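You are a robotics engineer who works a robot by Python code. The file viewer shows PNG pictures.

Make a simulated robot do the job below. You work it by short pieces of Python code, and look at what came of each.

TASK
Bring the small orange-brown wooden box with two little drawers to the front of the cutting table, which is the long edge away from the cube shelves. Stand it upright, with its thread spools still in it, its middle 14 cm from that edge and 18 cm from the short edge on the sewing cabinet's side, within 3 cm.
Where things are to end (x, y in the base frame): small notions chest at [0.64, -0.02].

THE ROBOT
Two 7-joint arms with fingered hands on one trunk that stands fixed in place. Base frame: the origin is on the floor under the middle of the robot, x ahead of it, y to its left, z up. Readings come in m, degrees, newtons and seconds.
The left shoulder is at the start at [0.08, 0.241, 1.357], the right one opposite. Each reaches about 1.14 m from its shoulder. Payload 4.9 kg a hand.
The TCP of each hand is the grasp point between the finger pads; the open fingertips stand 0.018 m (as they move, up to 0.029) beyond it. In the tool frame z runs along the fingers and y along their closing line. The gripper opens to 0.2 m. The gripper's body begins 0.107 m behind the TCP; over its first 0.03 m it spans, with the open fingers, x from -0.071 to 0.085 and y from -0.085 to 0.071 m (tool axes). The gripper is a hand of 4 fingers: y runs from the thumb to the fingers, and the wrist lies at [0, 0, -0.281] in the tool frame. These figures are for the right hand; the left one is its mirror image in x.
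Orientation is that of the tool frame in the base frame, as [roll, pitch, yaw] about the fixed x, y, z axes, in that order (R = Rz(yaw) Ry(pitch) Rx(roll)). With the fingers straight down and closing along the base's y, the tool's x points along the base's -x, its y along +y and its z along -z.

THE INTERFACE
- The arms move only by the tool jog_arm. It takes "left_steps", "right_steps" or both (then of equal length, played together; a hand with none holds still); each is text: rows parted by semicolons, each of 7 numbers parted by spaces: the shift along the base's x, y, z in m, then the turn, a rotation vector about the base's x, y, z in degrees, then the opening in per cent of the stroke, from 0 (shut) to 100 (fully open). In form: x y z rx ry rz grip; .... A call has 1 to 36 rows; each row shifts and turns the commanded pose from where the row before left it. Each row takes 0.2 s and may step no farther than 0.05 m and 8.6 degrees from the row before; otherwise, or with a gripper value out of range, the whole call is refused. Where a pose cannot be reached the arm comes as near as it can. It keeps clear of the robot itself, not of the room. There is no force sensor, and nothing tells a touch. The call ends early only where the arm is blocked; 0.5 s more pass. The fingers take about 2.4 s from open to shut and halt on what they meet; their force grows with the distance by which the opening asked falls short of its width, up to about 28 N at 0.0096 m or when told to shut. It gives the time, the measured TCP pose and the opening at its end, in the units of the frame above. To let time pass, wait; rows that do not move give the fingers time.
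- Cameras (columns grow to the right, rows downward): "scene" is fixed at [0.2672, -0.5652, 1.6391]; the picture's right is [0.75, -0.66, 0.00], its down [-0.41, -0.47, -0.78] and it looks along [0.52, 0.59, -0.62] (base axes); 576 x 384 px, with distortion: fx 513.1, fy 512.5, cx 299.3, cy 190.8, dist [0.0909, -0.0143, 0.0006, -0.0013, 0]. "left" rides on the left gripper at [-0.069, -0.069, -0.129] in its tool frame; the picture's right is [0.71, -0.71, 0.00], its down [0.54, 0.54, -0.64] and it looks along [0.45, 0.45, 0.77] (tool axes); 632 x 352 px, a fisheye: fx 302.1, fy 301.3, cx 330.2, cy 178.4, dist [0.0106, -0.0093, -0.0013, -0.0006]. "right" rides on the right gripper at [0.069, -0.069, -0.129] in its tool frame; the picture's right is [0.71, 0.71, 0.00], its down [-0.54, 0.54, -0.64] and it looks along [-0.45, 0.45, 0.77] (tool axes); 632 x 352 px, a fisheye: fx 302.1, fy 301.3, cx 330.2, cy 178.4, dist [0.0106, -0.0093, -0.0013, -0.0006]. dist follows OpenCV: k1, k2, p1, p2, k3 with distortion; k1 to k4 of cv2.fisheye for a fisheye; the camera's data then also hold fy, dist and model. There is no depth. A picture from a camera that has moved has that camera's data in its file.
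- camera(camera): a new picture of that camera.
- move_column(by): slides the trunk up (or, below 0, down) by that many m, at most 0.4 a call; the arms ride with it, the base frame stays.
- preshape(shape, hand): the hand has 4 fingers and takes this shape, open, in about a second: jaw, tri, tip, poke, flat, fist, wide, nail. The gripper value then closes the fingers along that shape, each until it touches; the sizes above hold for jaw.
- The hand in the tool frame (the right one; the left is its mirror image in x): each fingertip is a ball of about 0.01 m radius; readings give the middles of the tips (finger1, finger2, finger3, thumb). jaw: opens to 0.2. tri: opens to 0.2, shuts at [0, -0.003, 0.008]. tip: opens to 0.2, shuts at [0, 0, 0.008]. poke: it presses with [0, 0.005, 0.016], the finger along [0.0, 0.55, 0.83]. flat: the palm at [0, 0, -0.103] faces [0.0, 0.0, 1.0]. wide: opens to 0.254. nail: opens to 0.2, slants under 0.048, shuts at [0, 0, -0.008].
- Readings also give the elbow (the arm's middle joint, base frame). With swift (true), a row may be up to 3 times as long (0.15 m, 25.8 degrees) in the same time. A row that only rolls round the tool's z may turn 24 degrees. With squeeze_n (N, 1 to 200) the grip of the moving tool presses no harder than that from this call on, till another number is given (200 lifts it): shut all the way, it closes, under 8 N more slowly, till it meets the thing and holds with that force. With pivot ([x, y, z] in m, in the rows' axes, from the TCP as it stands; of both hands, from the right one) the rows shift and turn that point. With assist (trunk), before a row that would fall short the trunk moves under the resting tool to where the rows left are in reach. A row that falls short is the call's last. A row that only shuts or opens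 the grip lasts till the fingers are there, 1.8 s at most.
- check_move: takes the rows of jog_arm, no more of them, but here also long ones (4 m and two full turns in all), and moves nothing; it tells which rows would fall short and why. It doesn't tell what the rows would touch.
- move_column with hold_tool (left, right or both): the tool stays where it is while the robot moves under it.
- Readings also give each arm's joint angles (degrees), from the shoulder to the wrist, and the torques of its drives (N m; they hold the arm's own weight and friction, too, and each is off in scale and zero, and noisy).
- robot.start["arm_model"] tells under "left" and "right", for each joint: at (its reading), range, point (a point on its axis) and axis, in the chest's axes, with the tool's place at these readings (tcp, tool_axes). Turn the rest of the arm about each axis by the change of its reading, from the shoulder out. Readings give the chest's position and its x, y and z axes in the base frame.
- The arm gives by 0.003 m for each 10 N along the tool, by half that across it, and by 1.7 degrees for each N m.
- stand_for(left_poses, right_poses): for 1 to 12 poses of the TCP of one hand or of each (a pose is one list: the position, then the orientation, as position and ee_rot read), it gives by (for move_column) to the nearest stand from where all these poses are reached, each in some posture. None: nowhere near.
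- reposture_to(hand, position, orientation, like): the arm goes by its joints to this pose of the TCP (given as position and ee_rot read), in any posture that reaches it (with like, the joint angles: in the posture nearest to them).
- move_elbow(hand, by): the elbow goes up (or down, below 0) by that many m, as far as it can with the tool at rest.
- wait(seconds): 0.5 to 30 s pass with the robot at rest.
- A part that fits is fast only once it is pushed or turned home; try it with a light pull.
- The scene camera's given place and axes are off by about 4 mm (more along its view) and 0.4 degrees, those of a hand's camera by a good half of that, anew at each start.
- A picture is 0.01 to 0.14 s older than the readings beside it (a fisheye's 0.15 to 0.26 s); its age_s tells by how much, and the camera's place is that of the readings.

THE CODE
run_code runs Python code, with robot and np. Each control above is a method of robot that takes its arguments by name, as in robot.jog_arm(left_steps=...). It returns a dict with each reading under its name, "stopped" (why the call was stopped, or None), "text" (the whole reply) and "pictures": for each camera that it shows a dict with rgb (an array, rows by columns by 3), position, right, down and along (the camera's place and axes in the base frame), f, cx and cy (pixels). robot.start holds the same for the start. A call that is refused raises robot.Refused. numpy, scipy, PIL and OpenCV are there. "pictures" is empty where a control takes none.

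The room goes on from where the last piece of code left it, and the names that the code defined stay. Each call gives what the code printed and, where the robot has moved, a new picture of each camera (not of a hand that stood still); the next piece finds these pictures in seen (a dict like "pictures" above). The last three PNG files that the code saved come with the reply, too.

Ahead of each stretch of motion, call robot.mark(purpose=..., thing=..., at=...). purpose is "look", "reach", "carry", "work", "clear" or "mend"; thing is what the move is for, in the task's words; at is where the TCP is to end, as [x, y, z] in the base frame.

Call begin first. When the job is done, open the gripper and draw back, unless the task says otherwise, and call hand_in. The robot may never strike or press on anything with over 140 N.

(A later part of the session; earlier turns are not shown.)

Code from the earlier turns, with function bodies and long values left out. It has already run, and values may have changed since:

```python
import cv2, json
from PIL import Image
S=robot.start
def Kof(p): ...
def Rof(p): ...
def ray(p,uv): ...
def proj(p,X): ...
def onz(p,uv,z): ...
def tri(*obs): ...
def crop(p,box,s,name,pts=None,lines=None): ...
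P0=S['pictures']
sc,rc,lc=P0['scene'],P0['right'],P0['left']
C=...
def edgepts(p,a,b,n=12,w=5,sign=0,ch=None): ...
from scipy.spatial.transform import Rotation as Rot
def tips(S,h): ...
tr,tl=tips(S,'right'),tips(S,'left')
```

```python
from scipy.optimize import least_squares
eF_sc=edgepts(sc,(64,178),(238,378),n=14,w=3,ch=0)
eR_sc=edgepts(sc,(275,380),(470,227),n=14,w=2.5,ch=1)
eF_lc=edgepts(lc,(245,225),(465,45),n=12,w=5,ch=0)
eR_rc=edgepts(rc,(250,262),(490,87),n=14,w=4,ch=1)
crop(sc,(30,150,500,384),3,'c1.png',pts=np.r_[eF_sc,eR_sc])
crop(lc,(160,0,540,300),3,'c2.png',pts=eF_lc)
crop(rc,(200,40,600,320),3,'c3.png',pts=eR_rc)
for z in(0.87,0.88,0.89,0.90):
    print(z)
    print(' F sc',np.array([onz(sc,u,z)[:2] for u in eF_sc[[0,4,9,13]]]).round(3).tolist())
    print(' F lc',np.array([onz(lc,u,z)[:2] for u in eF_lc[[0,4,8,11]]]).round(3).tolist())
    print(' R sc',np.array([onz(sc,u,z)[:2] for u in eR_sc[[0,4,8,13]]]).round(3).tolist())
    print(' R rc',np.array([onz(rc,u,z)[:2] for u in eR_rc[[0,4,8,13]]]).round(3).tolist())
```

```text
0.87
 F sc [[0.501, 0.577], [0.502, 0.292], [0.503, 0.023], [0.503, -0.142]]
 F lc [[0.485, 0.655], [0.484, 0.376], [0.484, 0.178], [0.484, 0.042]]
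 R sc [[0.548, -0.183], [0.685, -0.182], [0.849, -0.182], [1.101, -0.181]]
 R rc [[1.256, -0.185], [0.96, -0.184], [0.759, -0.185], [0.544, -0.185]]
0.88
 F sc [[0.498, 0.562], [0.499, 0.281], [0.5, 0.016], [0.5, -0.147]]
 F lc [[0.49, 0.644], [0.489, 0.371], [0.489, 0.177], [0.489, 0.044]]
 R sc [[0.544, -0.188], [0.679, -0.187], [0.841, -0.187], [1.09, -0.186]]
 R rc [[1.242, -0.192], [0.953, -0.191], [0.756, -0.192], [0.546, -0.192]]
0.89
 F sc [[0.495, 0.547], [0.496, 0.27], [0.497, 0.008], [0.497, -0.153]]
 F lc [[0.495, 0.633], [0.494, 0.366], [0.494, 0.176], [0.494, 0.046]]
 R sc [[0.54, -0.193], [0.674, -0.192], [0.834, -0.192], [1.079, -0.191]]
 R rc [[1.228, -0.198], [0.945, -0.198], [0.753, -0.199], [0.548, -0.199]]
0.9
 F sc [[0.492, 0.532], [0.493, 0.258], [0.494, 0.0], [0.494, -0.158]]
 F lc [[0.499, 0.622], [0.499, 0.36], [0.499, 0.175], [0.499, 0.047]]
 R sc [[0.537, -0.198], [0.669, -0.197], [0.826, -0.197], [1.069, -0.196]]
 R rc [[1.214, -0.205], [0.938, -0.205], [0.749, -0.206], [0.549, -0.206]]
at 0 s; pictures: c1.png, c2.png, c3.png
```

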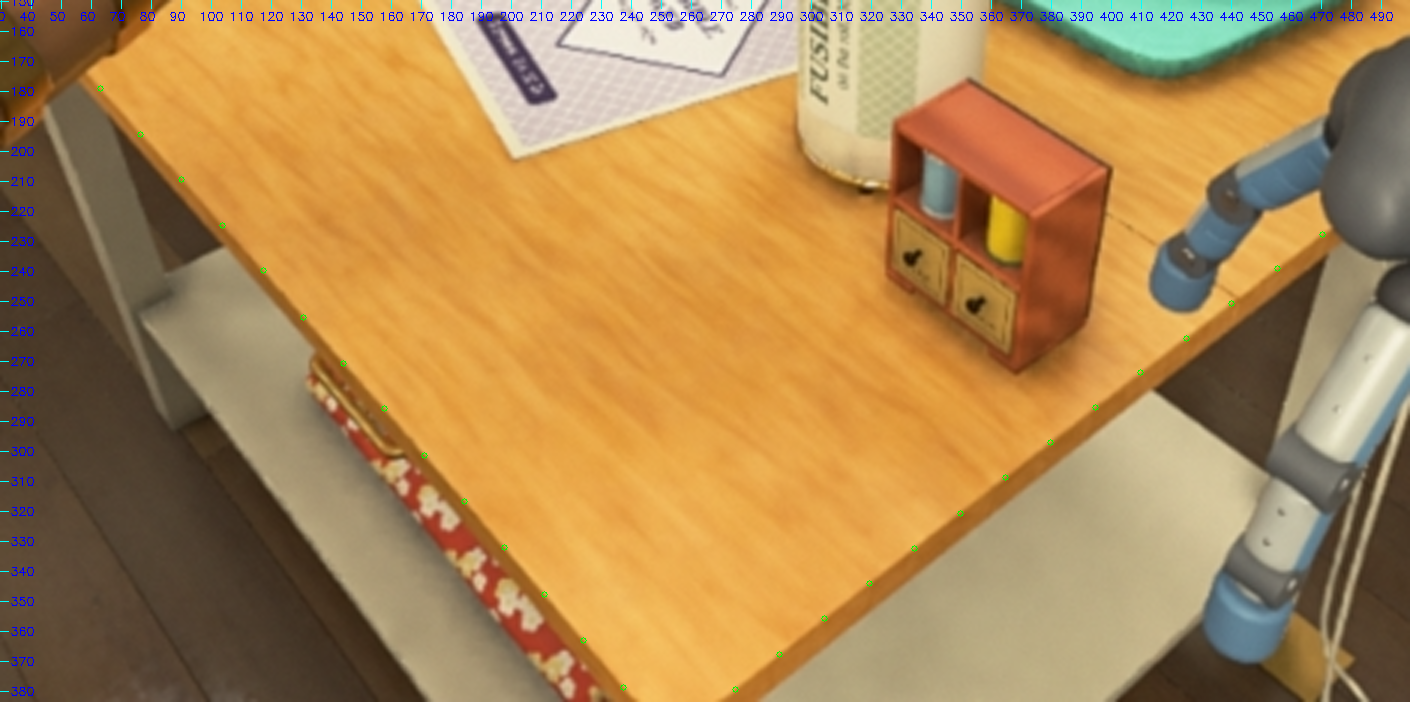

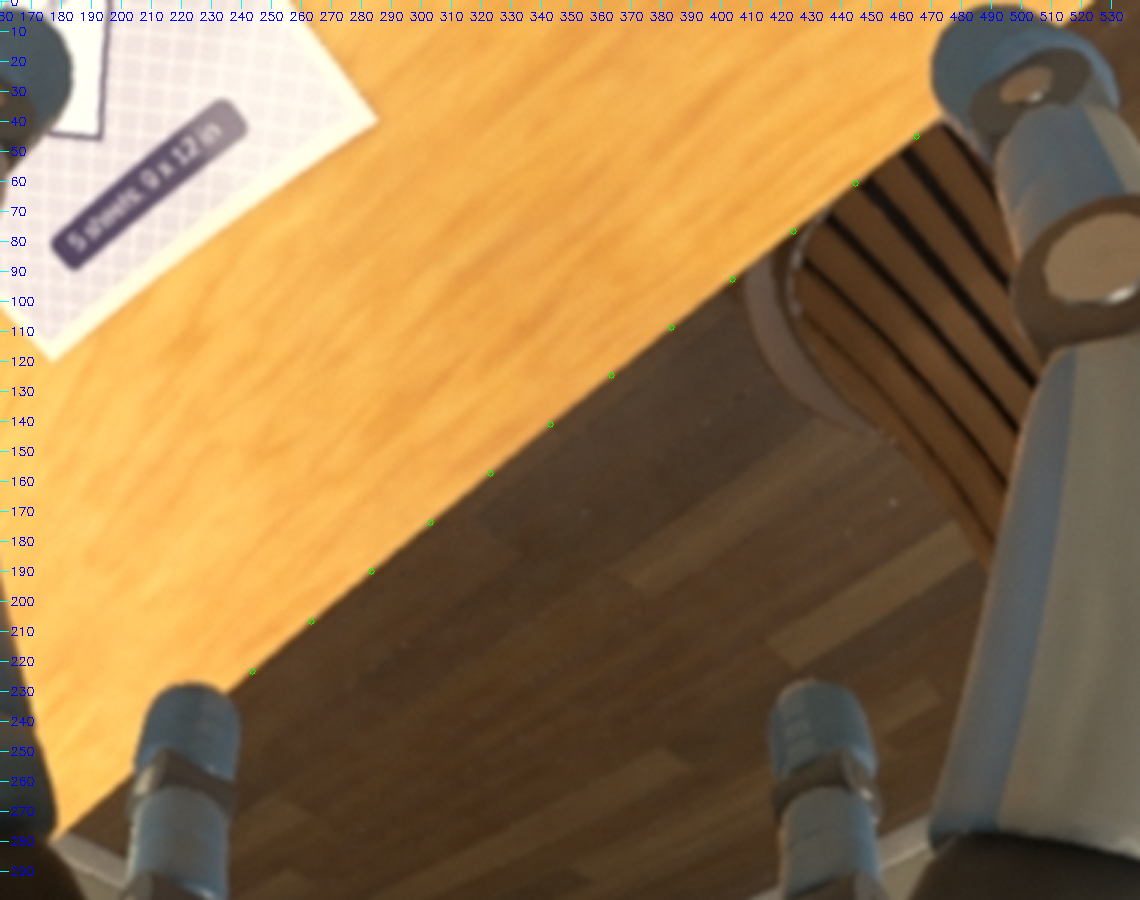

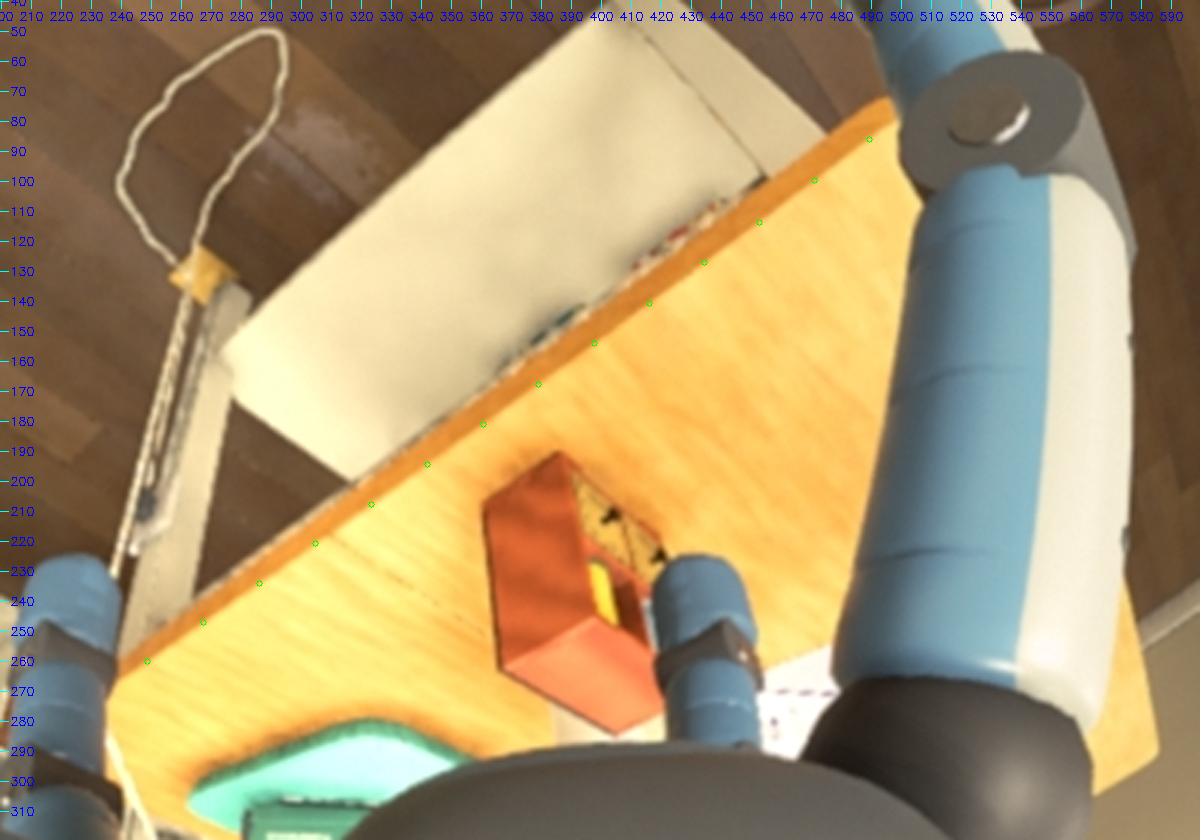

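```python
def adj(p,v):
    q=dict(p); R=Rot.from_rotvec(np.radians(v[3:6])).as_matrix()
    q['position']=np.array(p['position'])+v[:3]
    for k in('right','down','along'): q[k]=R@np.array(p[k])
    return q
def corner(c,sx,sy,sz):
    x,y,z,yaw,D,W,H=c; R=Rot.from_euler('z',yaw,degrees=True).as_matrix()
    return np.array([x,y,z])+R@np.array([sx*D/2,sy*W/2,sz*H])
obs_sc=[((-1,-1,1),(373.8,221.3)),((1,-1,1),(400.6,205.3)),((1,1,1),(352.3,175.3)),((-1,1,1),(327.3,189.7)),((-1,-1,0),(368.2,274.6)),((1,-1,0),(392.5,256.8)),((-1,1,0),(324.5,241.5))]
obs_rc=[((-1,-1,1),(397.6,245)),((1,-1,1),(365.1,263.3)),((1,1,1),(405,285.3)),((-1,-1,0),(386,189.5)),((1,-1,0),(360,207.5)),((-1,1,0),(419.5,218))]
def res(v):
    a,b,c=adj(sc,v[0:6]),adj(rc,v[6:12]),adj(lc,v[12:18]); zt,xf,yr=v[18:21]
    ch=[v[21],v[22],zt,*v[23:27]]
    r=[v[0:3]/.004,v[3:6]/.3,v[6:9]/.002,v[9:12]/.25,v[12:15]/.002,v[15:18]/.25]
    r+=[np.array([onz(a,u,zt)[0]-xf for u in eF_sc[::3]])/.0015,np.array([onz(c,u,zt)[0]-xf for u in eF_lc[::3]])/.0015]
    r+=[np.array([onz(a,u,zt)[1]-yr for u in eR_sc[::3]])/.0015,np.array([onz(b,u,zt)[1]-yr for u in eR_rc[::3]])/.0015]
    for s,u in obs_sc: r.append((proj(a,corner(ch,*s))[0]-u)/.7)
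    for s,u in obs_rc: r.append((proj(b,corner(ch,*s))[0]-u)/.7)
    for u,w in [((201,202.8),(285.7,39.7)),((168.7,148.7),(177.3,120))]:
        r.append((onz(a,u,zt+v[27])-onz(c,w,zt+v[27]))[:2]/.002)
    r.append([(v[27]-.002)/.002])
    r.append((proj(a,[tr[0],tr[1],tl[3],tl[0]])-[(445.3,356),(423.5,243.5),(214.3,116.7),(230.7,74)]).ravel()/1.5)
    return np.concatenate(r)
v0=np.r_[np.zeros(18),.89,.5,-.2,.85,-.08,0,.07,.12,.14,.002]
f=least_squares(res,v0,x_scale=np.r_[[.004]*3,[.3]*3,[.004]*3,[.3]*3,[.004]*3,[.3]*3,[.01]*5,1,[.01]*4]); v=f.x
sd=np.sqrt(np.diag(np.linalg.inv(f.jac.T@f.jac)))
np.set_printoptions(suppress=True,precision=4,linewidth=150)
print(f.cost,v[:6],v[6:12],v[12:18]);print(v[18:],sd[18:])
sca=adj(sc,v[:6]); zt=v[18]; VS=v[:6].copy(); CH=[v[21],v[22],zt,*v[23:27]]
# roll
for u in[(296,192),(300,202),(308,208),(318,212),(325,212.5)]: print(u,onz(sca,u,zt+.008))
for u in[(296,185),(358,170),(296,85),(366,85)]:
    o,d=ray(sca,u);print(u,np.degrees(np.arctan2(d[1],d[0])),d)
crop(sc,(270,50,420,230),6,'c1.png')
```

```text
7.658691180425755 [ 0.0012 -0.002   0.0015 -0.1337 -0.0392 -0.1299] [-0.0008  0.0017 -0.0005  0.1281  0.1874  0.1159] [-0.     -0.0003 -0.0007 -0.0838  0.0075  0.0595]
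[ 0.8963  0.4975 -0.2     0.8493 -0.0874  0.4004  0.0698  0.1211  0.1368  0.0019] [0.0031 0.0016 0.0016 0.0024 0.0021 0.4114 0.001  0.0012 0.0012 0.0017]
(296, 192) [0.8704 0.1277 0.9043]
(300, 202) [0.8536 0.0948 0.9043]
(308, 208) [0.8532 0.0676 0.9043]
(318, 212) [0.8606 0.0432 0.9043]
(325, 212.5) [0.871  0.0319 0.9043]
(296, 185) 49.09896858686549 [ 0.5166  0.5964 -0.6143]
(358, 170) 40.58024991669306 [ 0.6149  0.5267 -0.587 ]
(296, 85) 49.064276684445176 [ 0.5842  0.6735 -0.4529]
(366, 85) 40.56996648796565 [ 0.6787  0.5811 -0.4492]
at 0 s; pictures: c1.png
```

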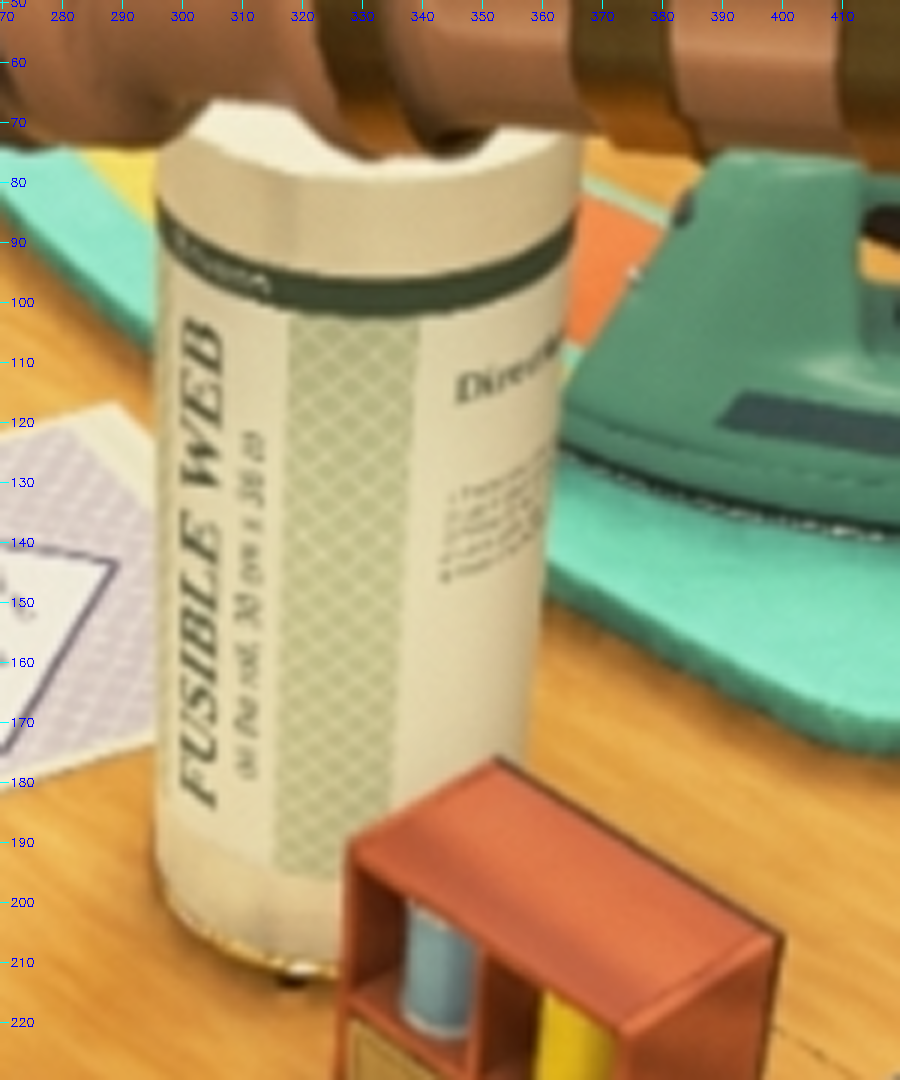

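```python
for n,u,z in [('mat corner',(420,174),zt),('mat L',(362,150),zt),('mat R',(487,140),zt),('iron heel',(463,141),zt+.02),('iron tip',(364,124),zt+.02),('roll top near',(331,79.5),1.21)]:
    print(n,onz(sca,u,z).round(3))
p0=np.array(S['right_position'])
wp=[p0,[.849,-.0875,1.09],[.849,-.0875,1.012],[.849,-.0875,1.045],[.64,-.02,1.045],[.64,-.02,1.012],[.64,-.02,1.12]]
rows='; '.join(' '.join(f'{x:.4f}' for x in np.array(b)-np.array(a))+' 0 0 0 75' for a,b in zip(wp[:-1],wp[1:]))
r=robot.check_move(right_steps=rows); print(r['text']); print({k:v for k,v in r.items() if k not in('text','pictures')})
```

```text
mat corner [ 1.149 -0.009  0.896]
mat L [1.119 0.154 0.896]
mat R [ 1.399 -0.03   0.896]
iron heel [ 1.32  -0.007  0.916]
iron tip [1.192 0.218 0.916]
roll top near [0.887 0.047 1.21 ]
every row is in reach
right fingertips at the last pose, as now bent (base frame): [[0.53, -0.02, 1.112], [0.639, 0.088, 1.112], [0.748, -0.021, 1.112], [0.639, -0.131, 1.112]]
{'stopped': None, 'every row is in reach': '', 'right fingertips at the last pose, as now bent (base frame)': [[0.53, -0.02, 1.112], [0.639, 0.088, 1.112], [0.748, -0.021, 1.112], [0.639, -0.131, 1.112]]}
at 0 s; pictures: scene
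```

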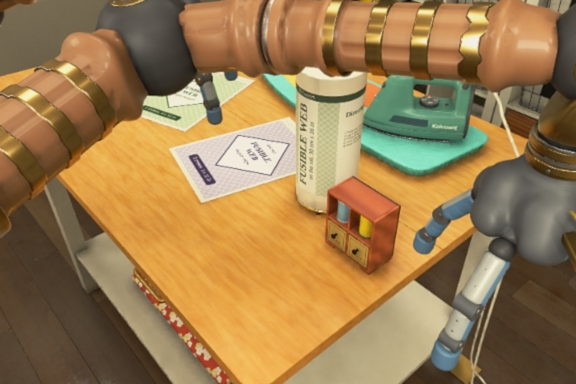

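```python
AM=S['arm_model']; cp=np.array(S['chest position']); cR=np.array(S['chest axes']).T
def fk(h,q):
    m=AM[h]; T=np.eye(4); pts=[]; ax=[]
    for i in range(7):
        a=np.array(m['axis'][i]); p=np.array(m['point'][i])
        pts.append(T[:3,:3]@p+T[:3,3]); ax.append(T[:3,:3]@a)
        R=Rot.from_rotvec(a/np.linalg.norm(a)*np.radians(q[i]-m['at'][i])).as_matrix()
        M=np.eye(4); M[:3,:3]=R; M[:3,3]=p-R@p; T=T@M
    tcp=T[:3,:3]@m['tcp']+T[:3,3]; Rt=T[:3,:3]@np.array(m['tool_axes']).T
    return cp+np.array(pts)@cR.T,np.array(ax)@cR.T,cp+cR@tcp,cR@Rt
def sim(h,wp):
    q=np.array(AM[h]['at']); _,_,t0,R0=fk(h,q); off=t0-np.array(wp[0]); out=[]
    for a,b in zip(wp[:-1],wp[1:]):
        for s in np.linspace(0,1,30):
            g=np.array(a)*(1-s)+np.array(b)*s+off
            for _ in range(2):
                P,A,t,R=fk(h,q); J=np.r_[np.cross(A,t-P).T,A.T]
                e=np.r_[g-t,Rot.from_matrix(R0@R.T).as_rotvec()]; q=q+np.degrees(np.linalg.pinv(J)@e)
        print(h,np.round(b,3),q.round(0),'elbow',P[3].round(2),'wrist',P[5].round(2))
def rowsof(wp,g): return '; '.join(' '.join(f'{x:.4f}' for x in np.array(b)-np.array(a))+f' 0 0 0 {g}' for a,b in zip(wp[:-1],wp[1:]))
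sim('right',wp)
wl=[np.array(S['left_position']),[.66,.05,1.17],[.72,-.07,1.12],[.849,-.0875,1.08],[.849,-.0875,1.012],[.849,-.0875,1.04],[.64,-.02,1.04],[.64,-.02,1.012],[.64,-.02,1.09],[.64,.08,1.16]]
sim('left',wl)
print(robot.check_move(left_steps=rowsof(wl,75))['text'])
```

```text
right [ 0.849 -0.088  1.09 ] [-42.  90.  88.  63.  91.  92.  69.] elbow [0.44 0.02 1.36] wrist [ 0.84 -0.09  1.37]
right [ 0.849 -0.088  1.012] [-41.  85.  91.  62.  94.  87.  69.] elbow [0.44 0.02 1.32] wrist [ 0.84 -0.09  1.3 ]
right [ 0.849 -0.088  1.045] [-41.  88.  90.  63.  92.  89.  69.] elbow [0.44 0.02 1.34] wrist [ 0.84 -0.09  1.33]
right [ 0.64  -0.02   1.045] [-71.  87.  91. 104.  93.  89.  57.] elbow [0.26 0.17 1.33] wrist [ 0.63 -0.02  1.33]
right [ 0.64  -0.02   1.012] [-71.  85.  94. 104.  96.  87.  57.] elbow [0.26 0.17 1.32] wrist [ 0.63 -0.02  1.3 ]
right [ 0.64 -0.02  1.12] [-71.  92.  86. 104.  87.  94.  57.] elbow [0.26 0.17 1.38] wrist [ 0.63 -0.02  1.4 ]
left [0.66 0.05 1.17] [  27.   82.  -70.  101.   86. -111.  162.] elbow [0.5  0.41 1.31] wrist [0.65 0.05 1.46]
left [ 0.72 -0.07  1.12] [  11.   83.  -74.   81.   80. -104.  158.] elbow [0.52 0.29 1.31] wrist [ 0.71 -0.07  1.41]
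left [ 0.849 -0.088  1.08 ] [ -3.  85. -76.  43.  76. -96. 135.] elbow [0.52 0.18 1.33] wrist [ 0.84 -0.09  1.37]
left [ 0.849 -0.088  1.012] [ -3.  81. -78.  42.  75. -91. 135.] elbow [0.52 0.17 1.3 ] wrist [ 0.84 -0.09  1.3 ]
left [ 0.849 -0.088  1.04 ] [ -3.  83. -77.  43.  75. -93. 135.] elbow [0.52 0.18 1.31] wrist [ 0.84 -0.09  1.33]
left [ 0.64 -0.02  1.04] [  22.   74.  -80.  101.   76. -103.  166.] elbow [0.5  0.36 1.24] wrist [ 0.63 -0.02  1.33]
left [ 0.64  -0.02   1.012] [  22.   72.  -82.  100.   74. -101.  165.] elbow [0.49 0.36 1.23] wrist [ 0.63 -0.02  1.3 ]
left [ 0.64 -0.02  1.09] [  21.   77.  -76.  101.   80. -106.  167.] elbow [0.5  0.36 1.27] wrist [ 0.63 -0.02  1.38]
left [0.64 0.08 1.16] [  31.   81.  -71.  106.   86. -111.  163.] elbow [0.48 0.44 1.3 ] wrist [0.63 0.08 1.45]
every row is in reach
left fingertips at the last pose, as now bent (base frame): [[0.749, 0.081, 1.153], [0.639, 0.191, 1.153], [0.529, 0.081, 1.153], [0.639, -0.029, 1.153]]
at 0 s; pictures: scene
```

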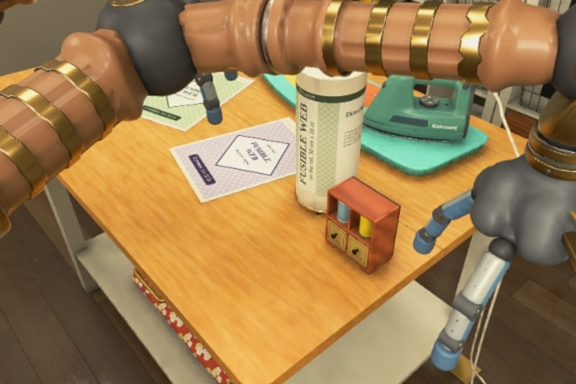

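```python
def onx(p,uv,x):
    o,d=ray(p,uv); return o+d*(x-o[0])/d[0]
for n,u,x in[('tip',(423.5,243.5),.686),('dip',(425.7,234.3),.676),('pip',(439.7,214),.675),('prox near base',(470,200),.686)]:
    print(n,(onx(sca,u,x)-p0).round(4))
# roll in right camera: left silhouette edge
rca=adj(rc,v[6:12])
for u in[(383.5,277),(385,286)]:
    o,d=ray(rca,u); a=np.arctan2(d[1],d[0]); n=np.array([-np.sin(a),np.cos(a)])
    print('bearing',np.degrees(a))
    for dist in(.89,.9,.91,.92,.93):
        c=sca['position'][:2]+dist*np.array([np.cos(np.radians(44.83)),np.sin(np.radians(44.83))]); print(dist,c,'r',round(dist*np.sin(np.radians(4.26)),4),'dist to ray',round(float((c-o[:2])@n),4))
```

```text
tip [ 0.      0.1102 -0.007 ]
dip [-0.01    0.1041  0.0192]
pip [-0.011   0.0917  0.0598]
prox near base [0.     0.0673 0.0895]
bearing 56.708299311378
0.89 [0.8996 0.0602] r 0.0661 dist to ray 0.0735
0.9 [0.9066 0.0673] r 0.0669 dist to ray 0.0714
0.91 [0.9137 0.0743] r 0.0676 dist to ray 0.0694
0.92 [0.9208 0.0814] r 0.0683 dist to ray 0.0673
0.93 [0.9279 0.0884] r 0.0691 dist to ray 0.0652
bearing 56.777242532786026
0.89 [0.8996 0.0602] r 0.0661 dist to ray 0.0727
0.9 [0.9066 0.0673] r 0.0669 dist to ray 0.0707
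0.91 [0.9137 0.0743] r 0.0676 dist to ray 0.0686
0.92 [0.9208 0.0814] r 0.0683 dist to ray 0.0665
0.93 [0.9279 0.0884] r 0.0691 dist to ray 0.0644
at 0 s; pictures: none, as the robot has not moved
```

```python
from scipy.interpolate import CubicSpline, PchipInterpolator
def path(wp,vmax=.04,acc=.012):
    wp=np.array(wp,float); s=np.r_[0,np.cumsum(np.linalg.norm(np.diff(wp,axis=0),axis=1))]
    f=PchipInterpolator(s,wp); u=np.linspace(0,s[-1],600); X=f(u); L=np.r_[0,np.cumsum(np.linalg.norm(np.diff(X,axis=0),axis=1))]
    n=1
    while True:
        st=np.minimum(vmax,acc*np.minimum(np.arange(1,n+1),np.arange(n,0,-1)))
        if st.sum()>=L[-1]: break
        n+=1
    c=np.r_[0,np.cumsum(st)]*L[-1]/st.sum()
    return np.stack([np.interp(c,L,X[:,i]) for i in range(3)],1)
def rows(P,g0,g1=None,rv=(0,0,0)):
    D=np.diff(np.round(P,4),axis=0); n=len(D); g1=g0 if g1 is None else g1
    return '; '.join(f'{d[0]:.4f} {d[1]:.4f} {d[2]:.4f} {rv[0]/n:.3f} {rv[1]/n:.3f} {rv[2]/n:.3f} {g0+(g1-g0)*min(1,(i+1)/max(1,.7*n)):.1f}' for i,d in enumerate(D))
def show(r):
    for k in('stopped','clock','left_position','left_ee_rot','left_grip_width','left_fingertips','left_joint angles','left_joint torques','left_elbow','right_position','chest position'): print(k,r.get(k))
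robot.mark(purpose='reach',thing='small wooden box with two drawers',at=[.848,-.0875,1.012])
r=robot.preshape(shape='tip',hand='left'); show(r)
PA=path([r['left_position'],[.651,.08,1.185],[.675,0,1.16],[.73,-.06,1.135],[.80,-.085,1.105],[.848,-.0875,1.075]])
print(PA.round(3))
ft=np.array(r['left_fingertips'])*[-1,1,-1]
print('gap spread finger-roll',min(np.linalg.norm((P+ft[0])[:2]-[.917,.078]) for P in PA)-.068-.012)
print(robot.check_move(left_steps=rows(PA,100,75))['text'])
```

```text
stopped None
clock 0.9
left_position [0.65, 0.1908, 1.2146]
left_ee_rot [-179.9, -0.1, 180.0]
left_grip_width 0.1999
left_fingertips [[-0.1423, -0.001, -0.0107], [-0.0002, 0.1099, 0.008], [0.1429, 0.0003, -0.0107], [-0.0002, -0.1104, 0.0079]]
left_joint angles [41.2, 83.2, -65.4, 106.2, 90.0, -115.4, 153.5]
left_joint torques [-2.04, 32.55, 16.72, 2.33, 0.55, 0.26, -0.24]
left_elbow [0.4397, 0.5081, 1.3225]
right_position [0.6862, -0.4352, 1.2003]
chest position [0.0078, 0.001, 1.3576]
[[ 0.65   0.191  1.215]
 [ 0.65   0.18   1.212]
 [ 0.65   0.159  1.207]
 [ 0.65   0.127  1.198]
 [ 0.651  0.091  1.188]
 [ 0.654  0.056  1.178]
 [ 0.665  0.023  1.168]
 [ 0.68  -0.009  1.157]
 [ 0.701 -0.037  1.147]
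 [ 0.728 -0.059  1.136]
 [ 0.759 -0.074  1.123]
 [ 0.792 -0.084  1.109]
 [ 0.821 -0.087  1.093]
 [ 0.839 -0.087  1.081]
 [ 0.848 -0.088  1.075]]
gap spread finger-roll 0.042813217354470745
every row is in reach
left fingertips at the last pose, as now bent (base frame): [[0.99, -0.087, 1.087], [0.847, 0.023, 1.068], [0.704, -0.087, 1.087], [0.847, -0.197, 1.068]]
at 1 s; pictures: scene
```

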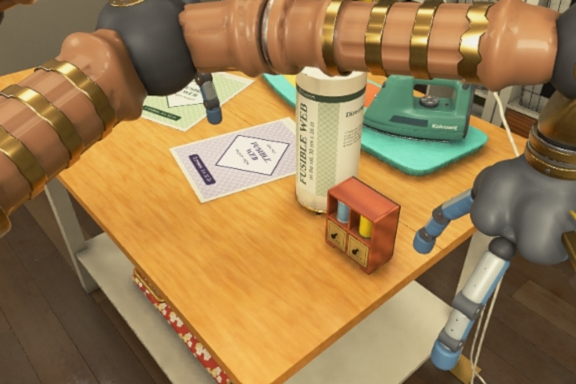

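```python
r=robot.jog_arm(left_steps=rows(PA,100,75)); show(r); R1=r
print(r['pictures'].keys())
```

```text
stopped None
clock 5.0
left_position [0.8481, -0.088, 1.0768]
left_ee_rot [179.9, -0.1, 180.0]
left_grip_width 0.1494
left_fingertips [[-0.146, 0.0006, -0.0127], [0.0, 0.0839, 0.0095], [0.1443, -0.0003, -0.0117], [0.0003, -0.085, 0.008]]
left_joint angles [-2.0, 89.2, -87.2, 44.5, 87.2, -91.2, 136.4]
left_joint torques [-1.93, 44.31, 13.57, 2.28, 0.61, 0.22, -0.27]
left_elbow [0.5275, 0.1858, 1.3534]
right_position [0.6876, -0.4376, 1.198]
chest position [0.0084, -0.0002, 1.3595]
dict_keys([])
at 5 s; pictures: scene, left
```

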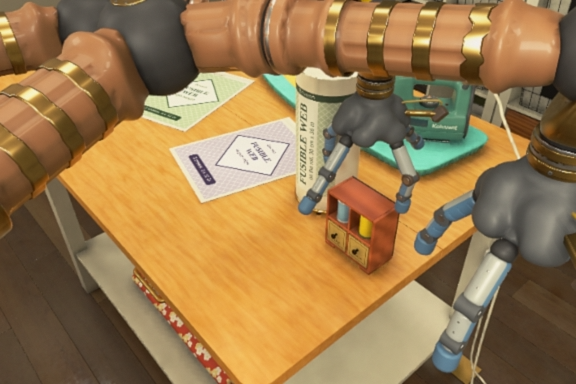

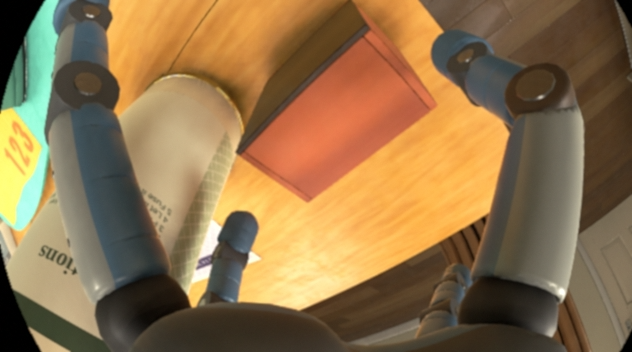

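```python
l1=seen['left']; s1=seen['scene']
def boxlines(p,ch):
    cs={s:proj(p,corner(ch,*s))[0] for s in[(a,b,c) for a in(-1,1) for b in(-1,1) for c in(0,1)]}
    return [(cs[a],cs[b]) for a in cs for b in cs if a<b and sum(x!=y for x,y in zip(a,b))==1]
crop(l1,(210,0,490,260),4,'c1.png',pts=[proj(l1,corner(CH,a,b,1))[0] for a in(-1,1) for b in(-1,1)]+list(proj(l1,tips(R1,'left'))))
crop(s1,(280,70,450,290),5,'c2.png',pts=proj(sca,tips(R1,'left')))
```

```text
at 5 s; pictures: c1.png, c2.png
```

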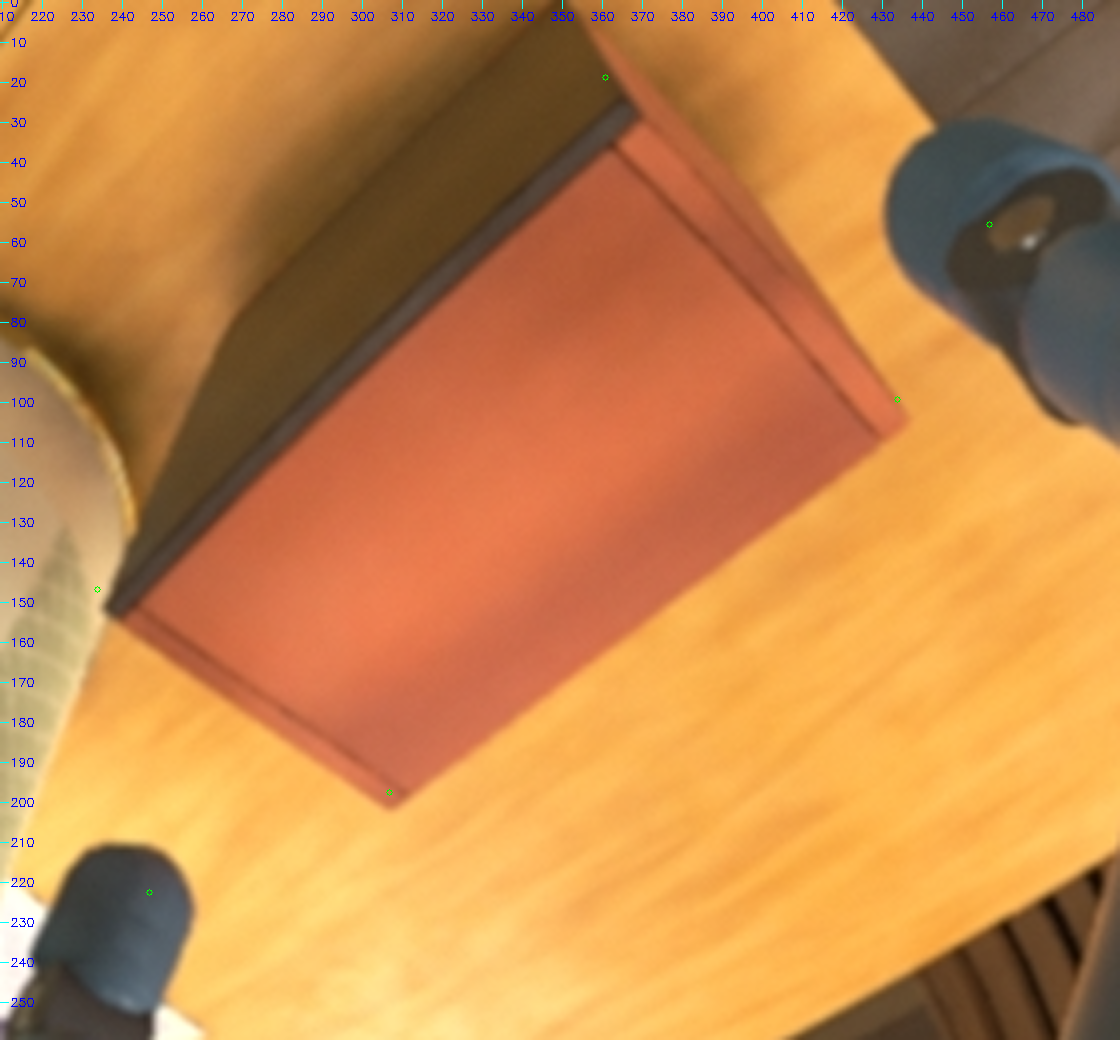

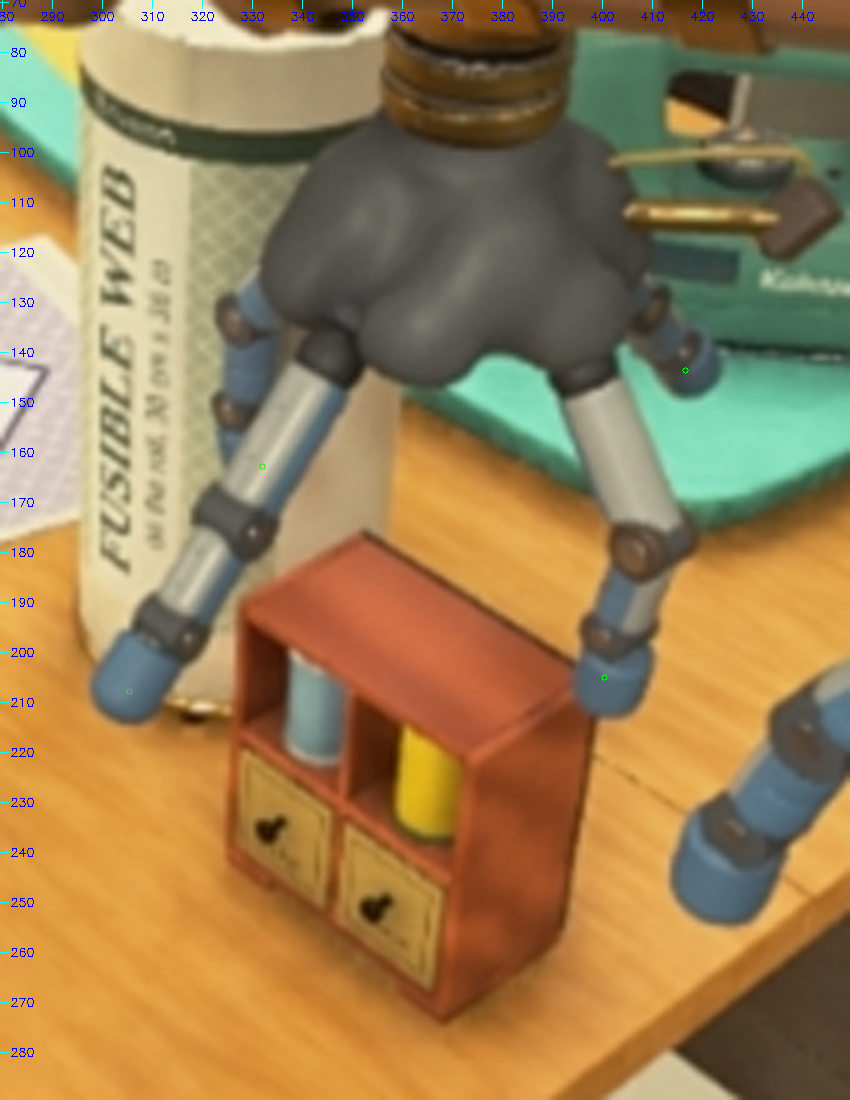

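```python
obs_l1=[((1,-1,1),(365.5,23.5)),((1,1,1),(234.7,151.5)),((-1,1,1),(307,202.3)),((-1,-1,1),(437,104.3)),((1,1,0),(268.5,79))]
def res2(v):
    r=[res(v)]; c=adj(l1,v[12:18]); ch=[v[21],v[22],v[18],*v[23:27]]
    for s,u in obs_l1: r.append((proj(c,corner(ch,*s))[0]-u)/(1 if s[2] else 2))
    return np.concatenate(r)
f=least_squares(res2,v,x_scale=np.r_[[.004]*3,[.3]*3,[.004]*3,[.3]*3,[.004]*3,[.3]*3,[.01]*5,1,[.01]*4]); v2=f.x
print(f.cost,v2[:6],v2[12:18]); print(v2[18:]); print(np.sqrt(np.diag(np.linalg.inv(f.jac.T@f.jac)))[18:])
CH=[v2[21],v2[22],v2[18],*v2[23:27]]; sca=adj(sc,v2[:6]); zt=v2[18]
for s,u in obs_l1[:4]: print(s,onz(l1,u,zt+CH[6]))
```

```text
9.40589652221667 [ 0.0019 -0.0017  0.0006 -0.0907 -0.0259 -0.1416] [-0.     -0.0014 -0.0012 -0.1006  0.1415  0.1394]
[ 0.8994  0.4974 -0.201   0.8468 -0.0892  0.1416  0.069   0.121   0.1365  0.0018]
[0.0022 0.0016 0.0014 0.0014 0.0015 0.2507 0.0006 0.0009 0.0011 0.0015]
(1, -1, 1) [ 0.8814 -0.1479  1.036 ]
(1, 1, 1) [ 0.8817 -0.0259  1.036 ]
(-1, 1, 1) [ 0.8121 -0.0255  1.036 ]
(-1, -1, 1) [ 0.8122 -0.148   1.036 ]
at 5 s; pictures: none, as the robot has not moved
```

```python
PB=path([R1['left_position'],[.8465,-.088,1.013]],vmax=.022,acc=.008)
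st=rows(PB,75)+'; 0 0 0 0 0 0 75; 0 0 0 0 0 0 0'
print(st)
r=robot.jog_arm(left_steps=st,squeeze_n=20); show(r); R2=r
```

```text
-0.0002 0.0000 -0.0073 0.000 0.000 0.000 75.0; -0.0003 0.0000 -0.0146 0.000 0.000 0.000 75.0; -0.0006 0.0000 -0.0200 0.000 0.000 0.000 75.0; -0.0003 0.0000 -0.0146 0.000 0.000 0.000 75.0; -0.0002 0.0000 -0.0073 0.000 0.000 0.000 75.0; 0 0 0 0 0 0 75; 0 0 0 0 0 0 0
stopped None
clock 8.6
left_position [0.8471, -0.0876, 1.0099]
left_ee_rot [-180.0, -0.2, 180.0]
left_grip_width 0.1153
left_fingertips [[-0.1324, 0.0, -0.0026], [-0.0002, 0.0652, 0.0078], [0.1324, 0.0, -0.0015], [0.0005, -0.0702, 0.0075]]
left_joint angles [-2.3, 84.4, -88.2, 43.8, 84.7, -87.0, 136.1]
left_joint torques [-1.22, 44.91, 13.37, 2.6, 0.47, 0.17, -0.29]
left_elbow [0.5218, 0.1827, 1.3196]
right_position [0.6877, -0.4377, 1.1978]
chest position [0.0071, -0.0004, 1.3637]
at 9 s; pictures: scene, left
```

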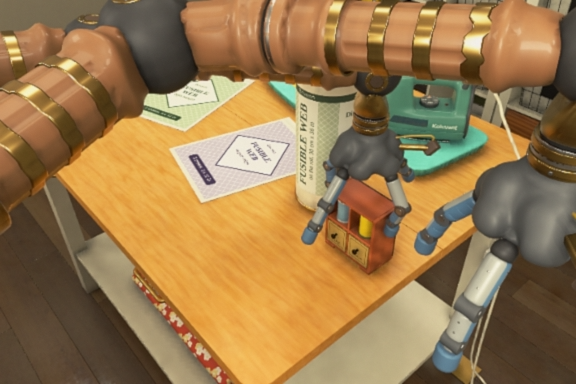

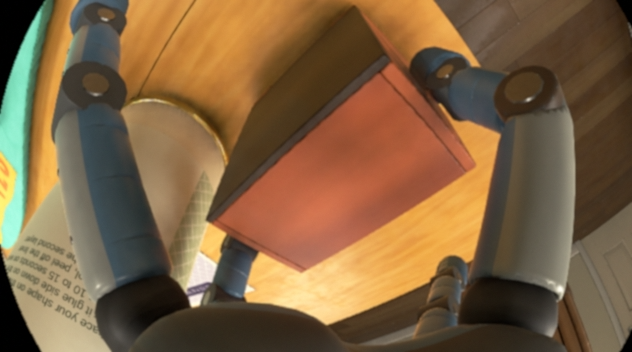

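```python
l2=seen['left']; s2=seen['scene']
crop(s2,(290,130,430,290),7,'c1.png',lines=boxlines(sca,CH))
crop(l2,(190,0,500,300),3,'c2.png',lines=boxlines(adj(l2,v2[12:18]),CH))
g=np.array(R2['left_position'])
PC=path([g,g+[-.002,0,.018],g+[-.025,.004,.032],[.74,-.052,g[2]+.035],[.665,-.025,g[2]+.028],[.64,-.0175,g[2]+.014]],vmax=.022,acc=.005)
print(PC.round(3))
print(robot.check_move(left_steps=rows(PC,0)+'; 0 0 -0.014 0 0 0 0; 0 0 0.07 0 0 0 80; 0 0.1 0.06 0 0 0 100')['text'])
```

```text
[[ 0.847 -0.088  1.01 ]
 [ 0.847 -0.088  1.015]
 [ 0.846 -0.088  1.024]
 [ 0.838 -0.087  1.036]
 [ 0.82  -0.083  1.042]
 [ 0.8   -0.077  1.043]
 [ 0.781 -0.069  1.044]
 [ 0.761 -0.061  1.045]
 [ 0.742 -0.053  1.045]
 [ 0.722 -0.045  1.044]
 [ 0.702 -0.038  1.043]
 [ 0.682 -0.031  1.041]
 [ 0.664 -0.025  1.038]
 [ 0.652 -0.021  1.032]
 [ 0.644 -0.019  1.027]
 [ 0.64  -0.018  1.024]]
every row is in reach
left fingertips at the last pose, as now bent (base frame): [[0.772, 0.083, 1.145], [0.639, 0.148, 1.134], [0.506, 0.083, 1.144], [0.639, 0.013, 1.134]]
at 9 s; pictures: scene, c1.png, c2.png
```

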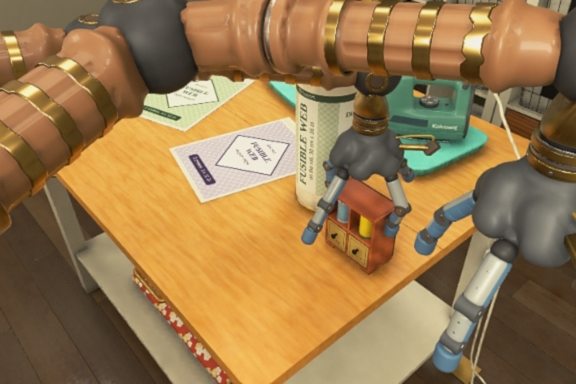

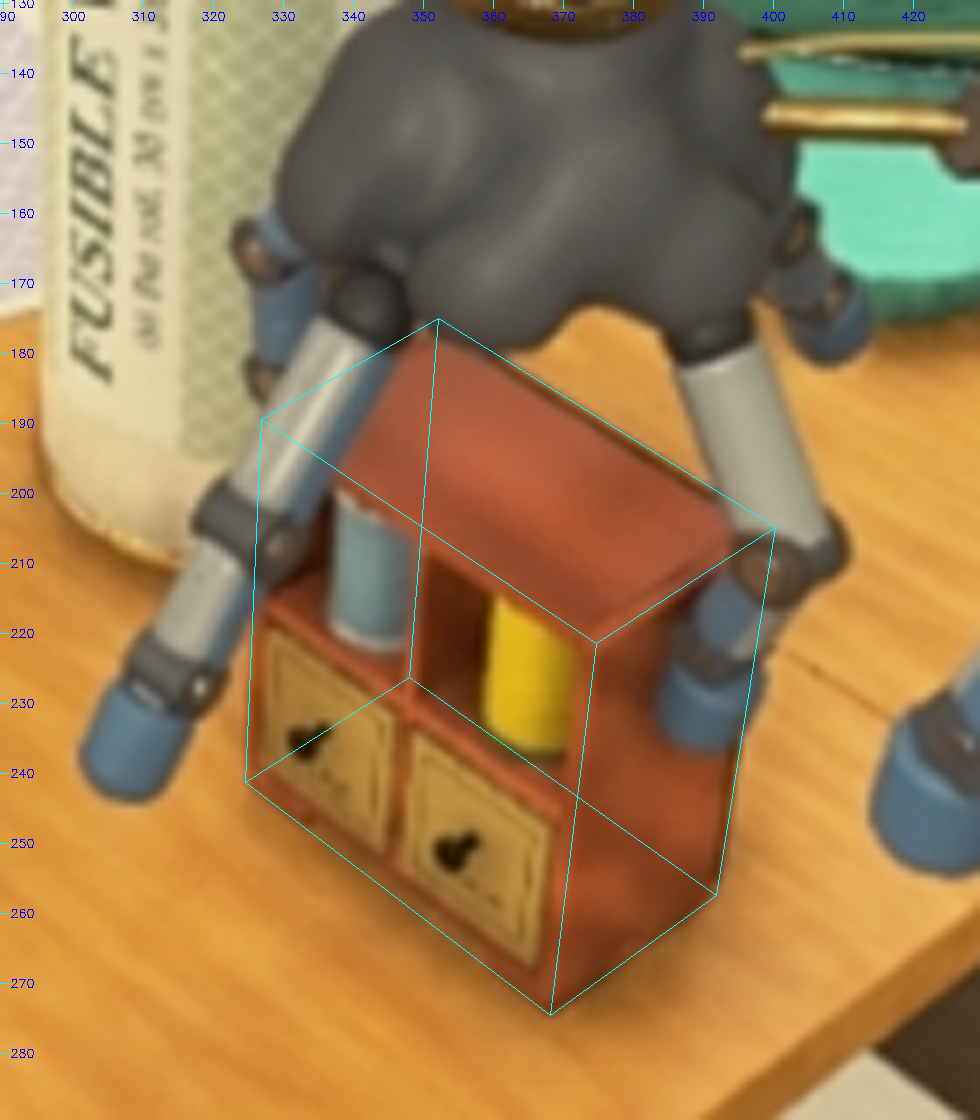

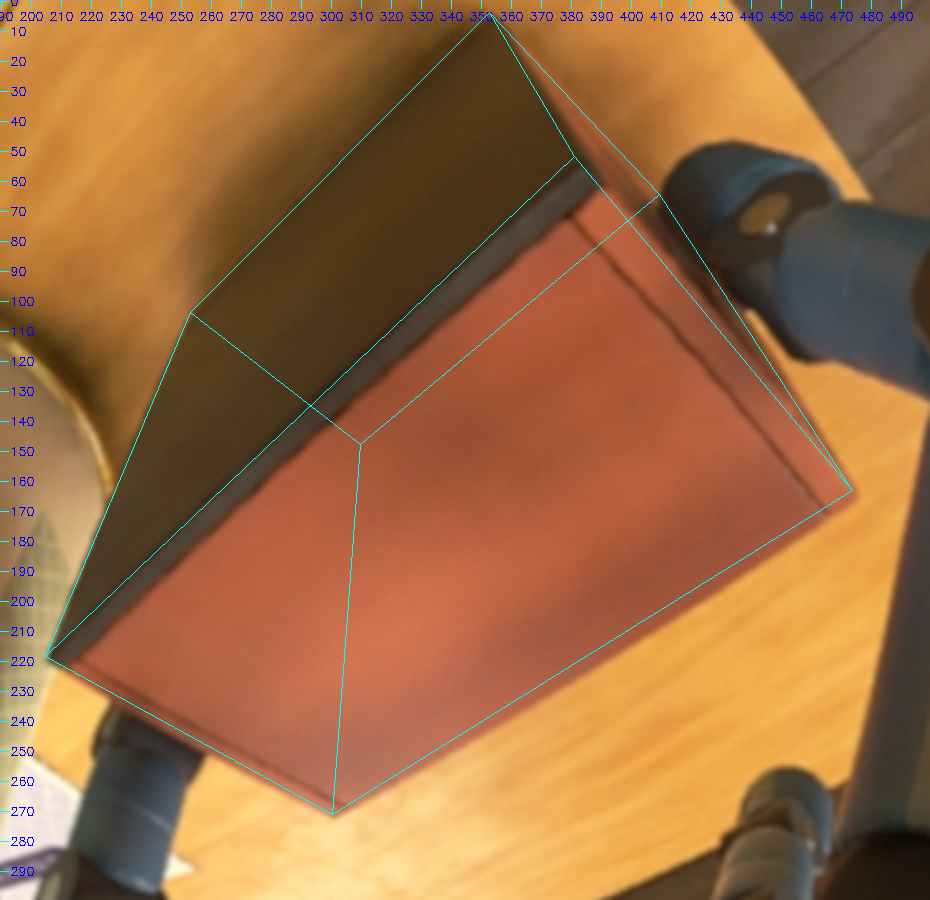

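```python
robot.mark(purpose='carry',thing='small wooden box with two drawers',at=[.639,-.0185,1.010])
PC=path([g,g+[-.002,0,.018],g+[-.025,.004,.032],[.74,-.052,g[2]+.035],[.665,-.026,g[2]+.028],[.639,-.0185,g[2]+.014]],vmax=.022,acc=.005)
r=robot.jog_arm(left_steps=rows(PC,0)); show(r); R3=r
```

```text
stopped None
clock 12.6
left_position [0.6372, -0.0183, 1.0261]
left_ee_rot [-180.0, -0.2, 180.0]
left_grip_width 0.1297
left_fingertips [[-0.1145, 0.0001, 0.0063], [-0.0002, 0.0652, 0.0078], [0.1156, -0.0006, 0.0064], [0.0005, -0.0702, 0.0075]]
left_joint angles [23.1, 83.7, -90.4, 101.2, 83.6, -90.8, 168.0]
left_joint torques [-2.07, 33.89, 19.91, 3.14, 0.53, 0.24, -0.32]
left_elbow [0.5045, 0.3754, 1.3089]
right_position [0.6859, -0.4369, 1.1998]
chest position [0.0073, -0.0005, 1.3593]
at 13 s; pictures: scene, left
```

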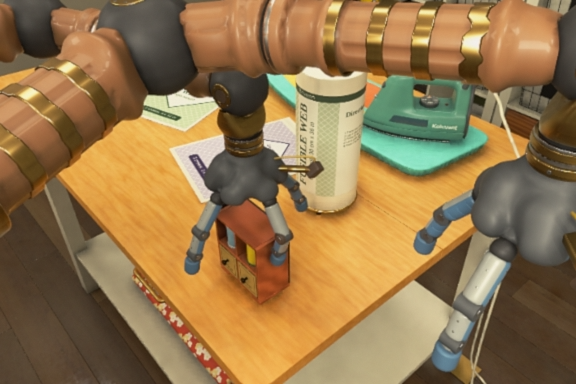

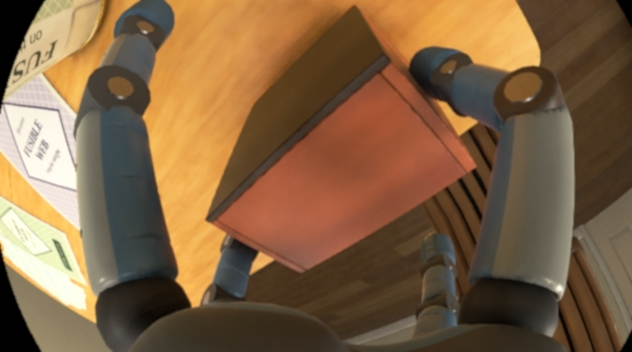

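```python
r=robot.jog_arm(left_steps='0.0008 0 -0.005 0 0 0 0; 0.0008 0 -0.006 0 0 0 0; 0.0004 0 -0.004 0 0 0 0; 0 0 -0.002 0 0 0 0'); show(r); R4=r
s4=robot.camera(camera='scene')['pictures']['scene']
CG=[r['left_position'][0]+CH[0]-g[0],r['left_position'][1]+CH[1]-g[1],zt,*CH[3:]]; print(CG)
crop(s4,(175,170,320,320),7,'c1.png',pts=[proj(sca,corner(CG,*s))[0] for s,_ in obs_sc])
```

```text
stopped None
clock 13.6
left_position [0.6392, -0.0188, 1.0104]
left_ee_rot [179.9, -0.2, 180.0]
left_grip_width 0.1297
left_fingertips [[-0.1145, 0.0001, 0.0063], [-0.0002, 0.0652, 0.0078], [0.1156, -0.0006, 0.0064], [0.0005, -0.0702, 0.0075]]
left_joint angles [23.0, 82.4, -91.3, 100.5, 82.2, -90.1, 167.6]
left_joint torques [-1.43, 32.59, 18.03, 3.59, 0.7, 0.13, -0.25]
left_elbow [0.5049, 0.38, 1.3014]
right_position [0.6858, -0.437, 1.2]
chest position [0.0072, -0.0006, 1.3594]
[np.float64(0.6388623676100531), np.float64(-0.020440379819064894), np.float64(0.8994306867756717), np.float64(0.14162867453867348), np.float64(0.0690095608635458), np.float64(0.12102099539904644), np.float64(0.13654592074424718)]
at 14 s; pictures: scene, left, c1.png
```

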